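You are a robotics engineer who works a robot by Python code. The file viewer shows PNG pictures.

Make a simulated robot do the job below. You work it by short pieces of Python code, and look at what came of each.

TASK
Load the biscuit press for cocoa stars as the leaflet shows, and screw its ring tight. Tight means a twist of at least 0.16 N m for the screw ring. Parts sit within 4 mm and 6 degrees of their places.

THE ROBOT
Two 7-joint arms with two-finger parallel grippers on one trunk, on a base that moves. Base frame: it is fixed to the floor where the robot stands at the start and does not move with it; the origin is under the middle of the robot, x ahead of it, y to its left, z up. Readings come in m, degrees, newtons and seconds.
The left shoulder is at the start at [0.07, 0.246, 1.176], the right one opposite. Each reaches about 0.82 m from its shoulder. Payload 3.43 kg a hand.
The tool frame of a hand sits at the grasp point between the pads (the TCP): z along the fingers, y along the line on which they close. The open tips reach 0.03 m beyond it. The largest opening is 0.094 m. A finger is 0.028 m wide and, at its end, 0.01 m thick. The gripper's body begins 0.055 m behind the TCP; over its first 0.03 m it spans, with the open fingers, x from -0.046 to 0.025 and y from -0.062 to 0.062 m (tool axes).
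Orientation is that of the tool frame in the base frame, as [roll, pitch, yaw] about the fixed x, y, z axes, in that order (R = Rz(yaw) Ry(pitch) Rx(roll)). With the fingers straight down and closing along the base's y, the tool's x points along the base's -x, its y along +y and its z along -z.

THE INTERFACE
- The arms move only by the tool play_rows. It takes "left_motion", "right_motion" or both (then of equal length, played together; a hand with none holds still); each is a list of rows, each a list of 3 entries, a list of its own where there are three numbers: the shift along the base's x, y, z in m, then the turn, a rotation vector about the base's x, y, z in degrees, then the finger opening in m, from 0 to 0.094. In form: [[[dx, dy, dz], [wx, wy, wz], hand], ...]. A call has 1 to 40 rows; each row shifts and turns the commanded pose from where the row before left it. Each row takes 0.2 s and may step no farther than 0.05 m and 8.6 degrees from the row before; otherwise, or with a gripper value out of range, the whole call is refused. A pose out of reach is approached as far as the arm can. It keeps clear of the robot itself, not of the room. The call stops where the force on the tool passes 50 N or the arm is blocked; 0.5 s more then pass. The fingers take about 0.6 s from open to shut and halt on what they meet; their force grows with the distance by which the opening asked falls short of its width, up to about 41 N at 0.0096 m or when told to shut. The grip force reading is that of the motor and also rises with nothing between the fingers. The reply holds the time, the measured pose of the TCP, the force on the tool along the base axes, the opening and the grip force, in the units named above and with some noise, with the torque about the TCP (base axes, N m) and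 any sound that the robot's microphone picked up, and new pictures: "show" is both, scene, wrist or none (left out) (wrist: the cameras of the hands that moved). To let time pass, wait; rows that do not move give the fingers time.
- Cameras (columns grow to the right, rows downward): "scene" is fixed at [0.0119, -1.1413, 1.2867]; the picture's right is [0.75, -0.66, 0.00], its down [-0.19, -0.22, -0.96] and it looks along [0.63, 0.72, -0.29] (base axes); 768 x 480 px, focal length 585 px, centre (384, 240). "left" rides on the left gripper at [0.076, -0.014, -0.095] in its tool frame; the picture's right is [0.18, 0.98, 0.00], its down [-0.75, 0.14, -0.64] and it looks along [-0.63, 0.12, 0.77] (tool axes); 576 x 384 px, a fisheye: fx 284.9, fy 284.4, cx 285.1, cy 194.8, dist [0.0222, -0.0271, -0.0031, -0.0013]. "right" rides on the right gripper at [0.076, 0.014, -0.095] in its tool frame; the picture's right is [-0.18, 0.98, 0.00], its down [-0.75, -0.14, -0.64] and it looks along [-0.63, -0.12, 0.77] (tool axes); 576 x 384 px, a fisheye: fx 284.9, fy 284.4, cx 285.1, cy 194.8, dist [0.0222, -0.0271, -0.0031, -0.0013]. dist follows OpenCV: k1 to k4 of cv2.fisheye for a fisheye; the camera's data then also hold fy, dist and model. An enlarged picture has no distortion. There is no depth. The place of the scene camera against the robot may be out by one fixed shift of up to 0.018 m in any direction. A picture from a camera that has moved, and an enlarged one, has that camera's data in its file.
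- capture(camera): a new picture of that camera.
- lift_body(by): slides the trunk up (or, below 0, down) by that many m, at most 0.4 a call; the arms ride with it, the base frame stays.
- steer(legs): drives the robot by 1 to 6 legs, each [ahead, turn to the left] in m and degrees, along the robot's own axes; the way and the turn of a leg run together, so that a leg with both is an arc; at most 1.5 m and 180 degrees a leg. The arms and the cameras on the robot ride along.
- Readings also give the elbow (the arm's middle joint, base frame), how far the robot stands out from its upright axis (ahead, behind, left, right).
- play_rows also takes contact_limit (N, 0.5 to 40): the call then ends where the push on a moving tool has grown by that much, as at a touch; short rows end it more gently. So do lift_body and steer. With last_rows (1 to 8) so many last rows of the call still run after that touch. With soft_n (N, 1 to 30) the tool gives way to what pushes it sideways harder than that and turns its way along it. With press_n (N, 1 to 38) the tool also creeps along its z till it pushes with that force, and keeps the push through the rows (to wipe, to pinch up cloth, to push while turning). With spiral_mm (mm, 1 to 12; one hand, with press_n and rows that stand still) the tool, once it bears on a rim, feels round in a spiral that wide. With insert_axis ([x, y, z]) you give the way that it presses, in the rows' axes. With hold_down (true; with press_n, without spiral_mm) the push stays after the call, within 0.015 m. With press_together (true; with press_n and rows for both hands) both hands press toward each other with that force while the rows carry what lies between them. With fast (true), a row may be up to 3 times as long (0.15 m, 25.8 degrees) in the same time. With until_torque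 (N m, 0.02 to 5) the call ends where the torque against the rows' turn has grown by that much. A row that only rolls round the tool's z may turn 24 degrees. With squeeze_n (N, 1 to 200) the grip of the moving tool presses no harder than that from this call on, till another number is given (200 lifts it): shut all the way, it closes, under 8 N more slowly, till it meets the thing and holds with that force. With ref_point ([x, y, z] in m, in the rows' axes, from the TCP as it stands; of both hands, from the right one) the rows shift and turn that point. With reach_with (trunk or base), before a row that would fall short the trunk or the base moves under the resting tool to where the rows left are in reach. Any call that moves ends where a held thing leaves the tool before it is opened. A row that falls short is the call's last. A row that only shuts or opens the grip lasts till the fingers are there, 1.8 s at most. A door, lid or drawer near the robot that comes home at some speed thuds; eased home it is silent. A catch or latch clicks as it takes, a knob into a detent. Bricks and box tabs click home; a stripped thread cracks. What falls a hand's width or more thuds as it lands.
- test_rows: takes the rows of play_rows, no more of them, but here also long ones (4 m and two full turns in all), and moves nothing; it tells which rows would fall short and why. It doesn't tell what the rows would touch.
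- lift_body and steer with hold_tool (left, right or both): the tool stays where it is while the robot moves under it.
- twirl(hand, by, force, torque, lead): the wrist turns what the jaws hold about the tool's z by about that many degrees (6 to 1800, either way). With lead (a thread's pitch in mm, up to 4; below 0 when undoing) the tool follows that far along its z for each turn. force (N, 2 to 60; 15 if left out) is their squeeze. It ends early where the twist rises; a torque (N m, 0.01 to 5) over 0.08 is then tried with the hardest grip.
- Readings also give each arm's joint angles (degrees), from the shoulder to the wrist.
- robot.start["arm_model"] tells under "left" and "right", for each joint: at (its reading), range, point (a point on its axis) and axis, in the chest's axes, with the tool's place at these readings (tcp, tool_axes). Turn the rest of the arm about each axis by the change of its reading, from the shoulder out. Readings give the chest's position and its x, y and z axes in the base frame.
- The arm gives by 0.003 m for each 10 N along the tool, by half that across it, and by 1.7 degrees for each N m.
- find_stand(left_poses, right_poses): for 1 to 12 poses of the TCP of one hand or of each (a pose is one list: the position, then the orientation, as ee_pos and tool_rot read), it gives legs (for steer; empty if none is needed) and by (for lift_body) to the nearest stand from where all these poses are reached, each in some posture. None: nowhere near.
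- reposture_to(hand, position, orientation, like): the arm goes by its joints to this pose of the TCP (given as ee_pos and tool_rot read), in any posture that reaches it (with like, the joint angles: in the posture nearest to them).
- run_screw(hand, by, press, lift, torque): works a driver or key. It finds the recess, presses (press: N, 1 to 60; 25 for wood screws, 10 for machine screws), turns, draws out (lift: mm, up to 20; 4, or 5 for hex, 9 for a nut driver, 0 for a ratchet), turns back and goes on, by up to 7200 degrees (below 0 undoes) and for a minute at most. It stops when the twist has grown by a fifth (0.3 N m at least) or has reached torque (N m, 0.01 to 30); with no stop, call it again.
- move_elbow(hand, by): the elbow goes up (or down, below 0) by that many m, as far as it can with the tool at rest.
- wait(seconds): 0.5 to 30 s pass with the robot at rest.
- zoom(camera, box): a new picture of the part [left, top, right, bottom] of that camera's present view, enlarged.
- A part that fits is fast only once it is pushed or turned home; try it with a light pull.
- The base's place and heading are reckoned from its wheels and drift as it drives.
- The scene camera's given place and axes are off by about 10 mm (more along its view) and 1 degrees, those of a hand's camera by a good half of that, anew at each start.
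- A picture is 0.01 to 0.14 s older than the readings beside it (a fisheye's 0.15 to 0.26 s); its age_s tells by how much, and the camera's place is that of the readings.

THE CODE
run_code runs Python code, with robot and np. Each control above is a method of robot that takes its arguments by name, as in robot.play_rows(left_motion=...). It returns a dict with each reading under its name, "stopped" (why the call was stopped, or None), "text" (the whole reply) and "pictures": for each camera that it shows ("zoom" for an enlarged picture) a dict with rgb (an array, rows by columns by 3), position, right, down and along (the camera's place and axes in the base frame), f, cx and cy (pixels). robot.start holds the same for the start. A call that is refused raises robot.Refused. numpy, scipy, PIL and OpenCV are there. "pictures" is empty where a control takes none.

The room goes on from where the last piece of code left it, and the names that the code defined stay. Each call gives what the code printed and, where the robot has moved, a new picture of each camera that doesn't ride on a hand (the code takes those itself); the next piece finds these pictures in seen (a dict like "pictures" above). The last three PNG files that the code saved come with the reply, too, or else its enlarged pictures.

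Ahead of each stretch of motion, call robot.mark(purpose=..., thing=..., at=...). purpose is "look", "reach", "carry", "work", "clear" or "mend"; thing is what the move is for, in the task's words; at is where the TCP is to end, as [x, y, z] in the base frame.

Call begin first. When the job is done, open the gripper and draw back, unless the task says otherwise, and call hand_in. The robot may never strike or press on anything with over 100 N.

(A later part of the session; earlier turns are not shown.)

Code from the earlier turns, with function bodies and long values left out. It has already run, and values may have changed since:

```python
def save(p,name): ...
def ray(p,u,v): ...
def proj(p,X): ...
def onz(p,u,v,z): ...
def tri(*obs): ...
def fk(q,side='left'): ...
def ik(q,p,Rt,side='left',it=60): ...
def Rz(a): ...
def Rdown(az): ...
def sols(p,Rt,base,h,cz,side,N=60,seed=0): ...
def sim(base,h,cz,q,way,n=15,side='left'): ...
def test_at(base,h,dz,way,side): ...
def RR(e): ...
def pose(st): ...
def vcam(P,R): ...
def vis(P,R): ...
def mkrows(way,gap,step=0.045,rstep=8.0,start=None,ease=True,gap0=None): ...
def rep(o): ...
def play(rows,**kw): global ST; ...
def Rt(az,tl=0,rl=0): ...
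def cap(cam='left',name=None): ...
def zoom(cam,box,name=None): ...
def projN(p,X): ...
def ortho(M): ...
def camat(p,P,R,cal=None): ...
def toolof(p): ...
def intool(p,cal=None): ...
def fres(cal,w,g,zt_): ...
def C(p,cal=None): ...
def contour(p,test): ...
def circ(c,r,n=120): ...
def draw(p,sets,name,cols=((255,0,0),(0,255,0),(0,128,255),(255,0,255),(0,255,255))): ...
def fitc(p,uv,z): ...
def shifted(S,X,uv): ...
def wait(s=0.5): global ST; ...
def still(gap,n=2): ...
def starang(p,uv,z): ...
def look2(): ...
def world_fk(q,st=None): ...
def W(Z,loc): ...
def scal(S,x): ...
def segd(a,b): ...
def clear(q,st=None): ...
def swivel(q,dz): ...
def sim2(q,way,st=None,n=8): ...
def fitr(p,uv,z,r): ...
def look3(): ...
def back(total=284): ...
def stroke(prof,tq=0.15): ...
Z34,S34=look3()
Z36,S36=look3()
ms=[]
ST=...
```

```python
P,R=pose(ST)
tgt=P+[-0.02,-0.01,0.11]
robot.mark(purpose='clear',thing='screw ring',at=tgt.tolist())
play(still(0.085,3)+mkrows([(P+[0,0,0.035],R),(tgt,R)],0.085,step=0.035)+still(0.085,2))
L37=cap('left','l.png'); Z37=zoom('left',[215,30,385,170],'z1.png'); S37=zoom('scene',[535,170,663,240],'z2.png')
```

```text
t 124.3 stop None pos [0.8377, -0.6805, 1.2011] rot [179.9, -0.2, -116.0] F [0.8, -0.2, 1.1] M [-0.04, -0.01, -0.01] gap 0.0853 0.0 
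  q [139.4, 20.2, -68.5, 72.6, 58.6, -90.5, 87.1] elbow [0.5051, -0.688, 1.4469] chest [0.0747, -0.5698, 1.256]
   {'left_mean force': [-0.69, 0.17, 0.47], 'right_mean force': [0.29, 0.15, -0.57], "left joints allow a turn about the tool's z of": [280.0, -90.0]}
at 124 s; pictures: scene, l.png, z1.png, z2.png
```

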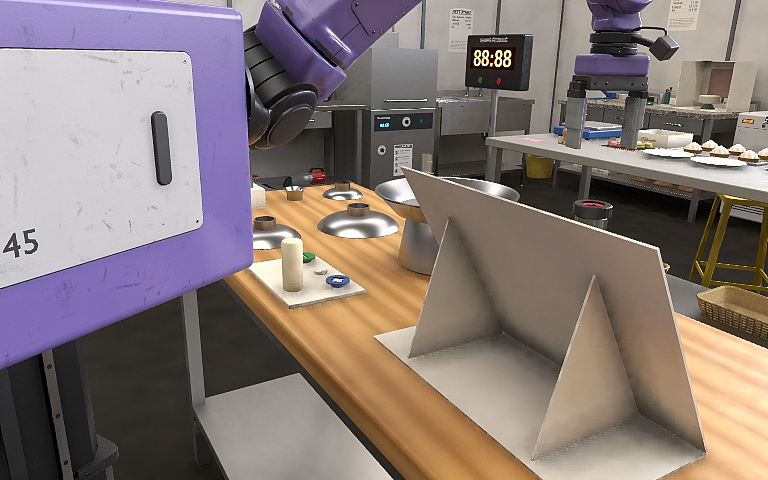

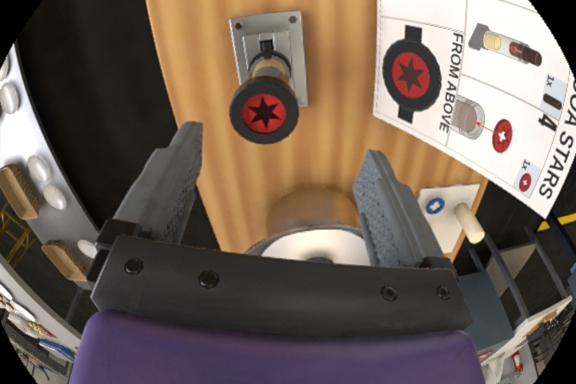

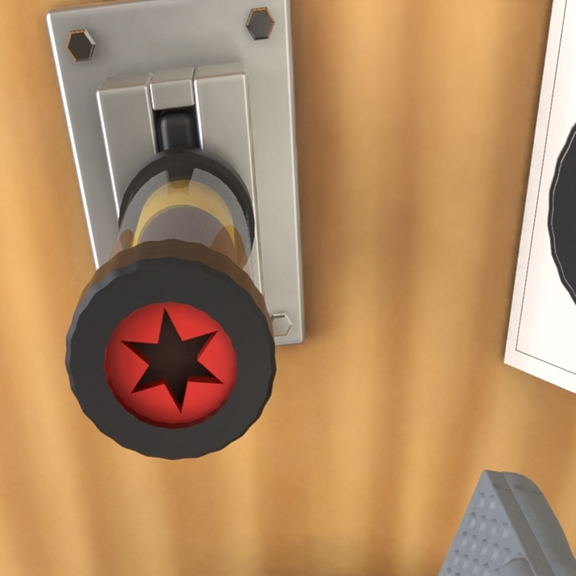

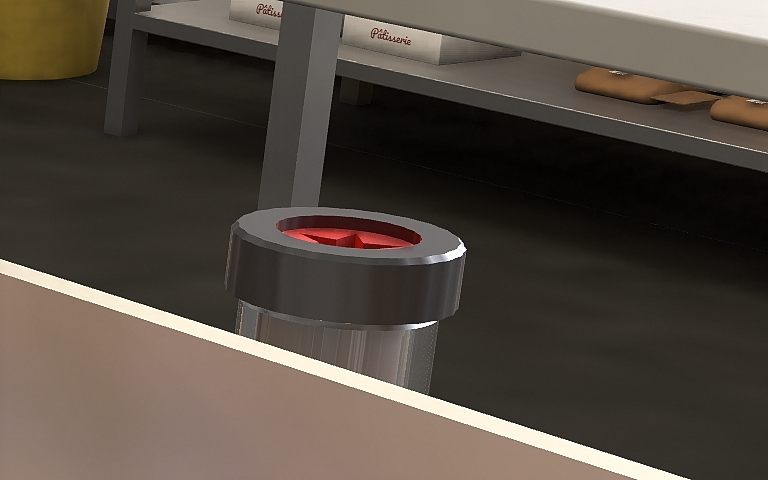

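Request:
hand_in()

```text
Handed in.
```

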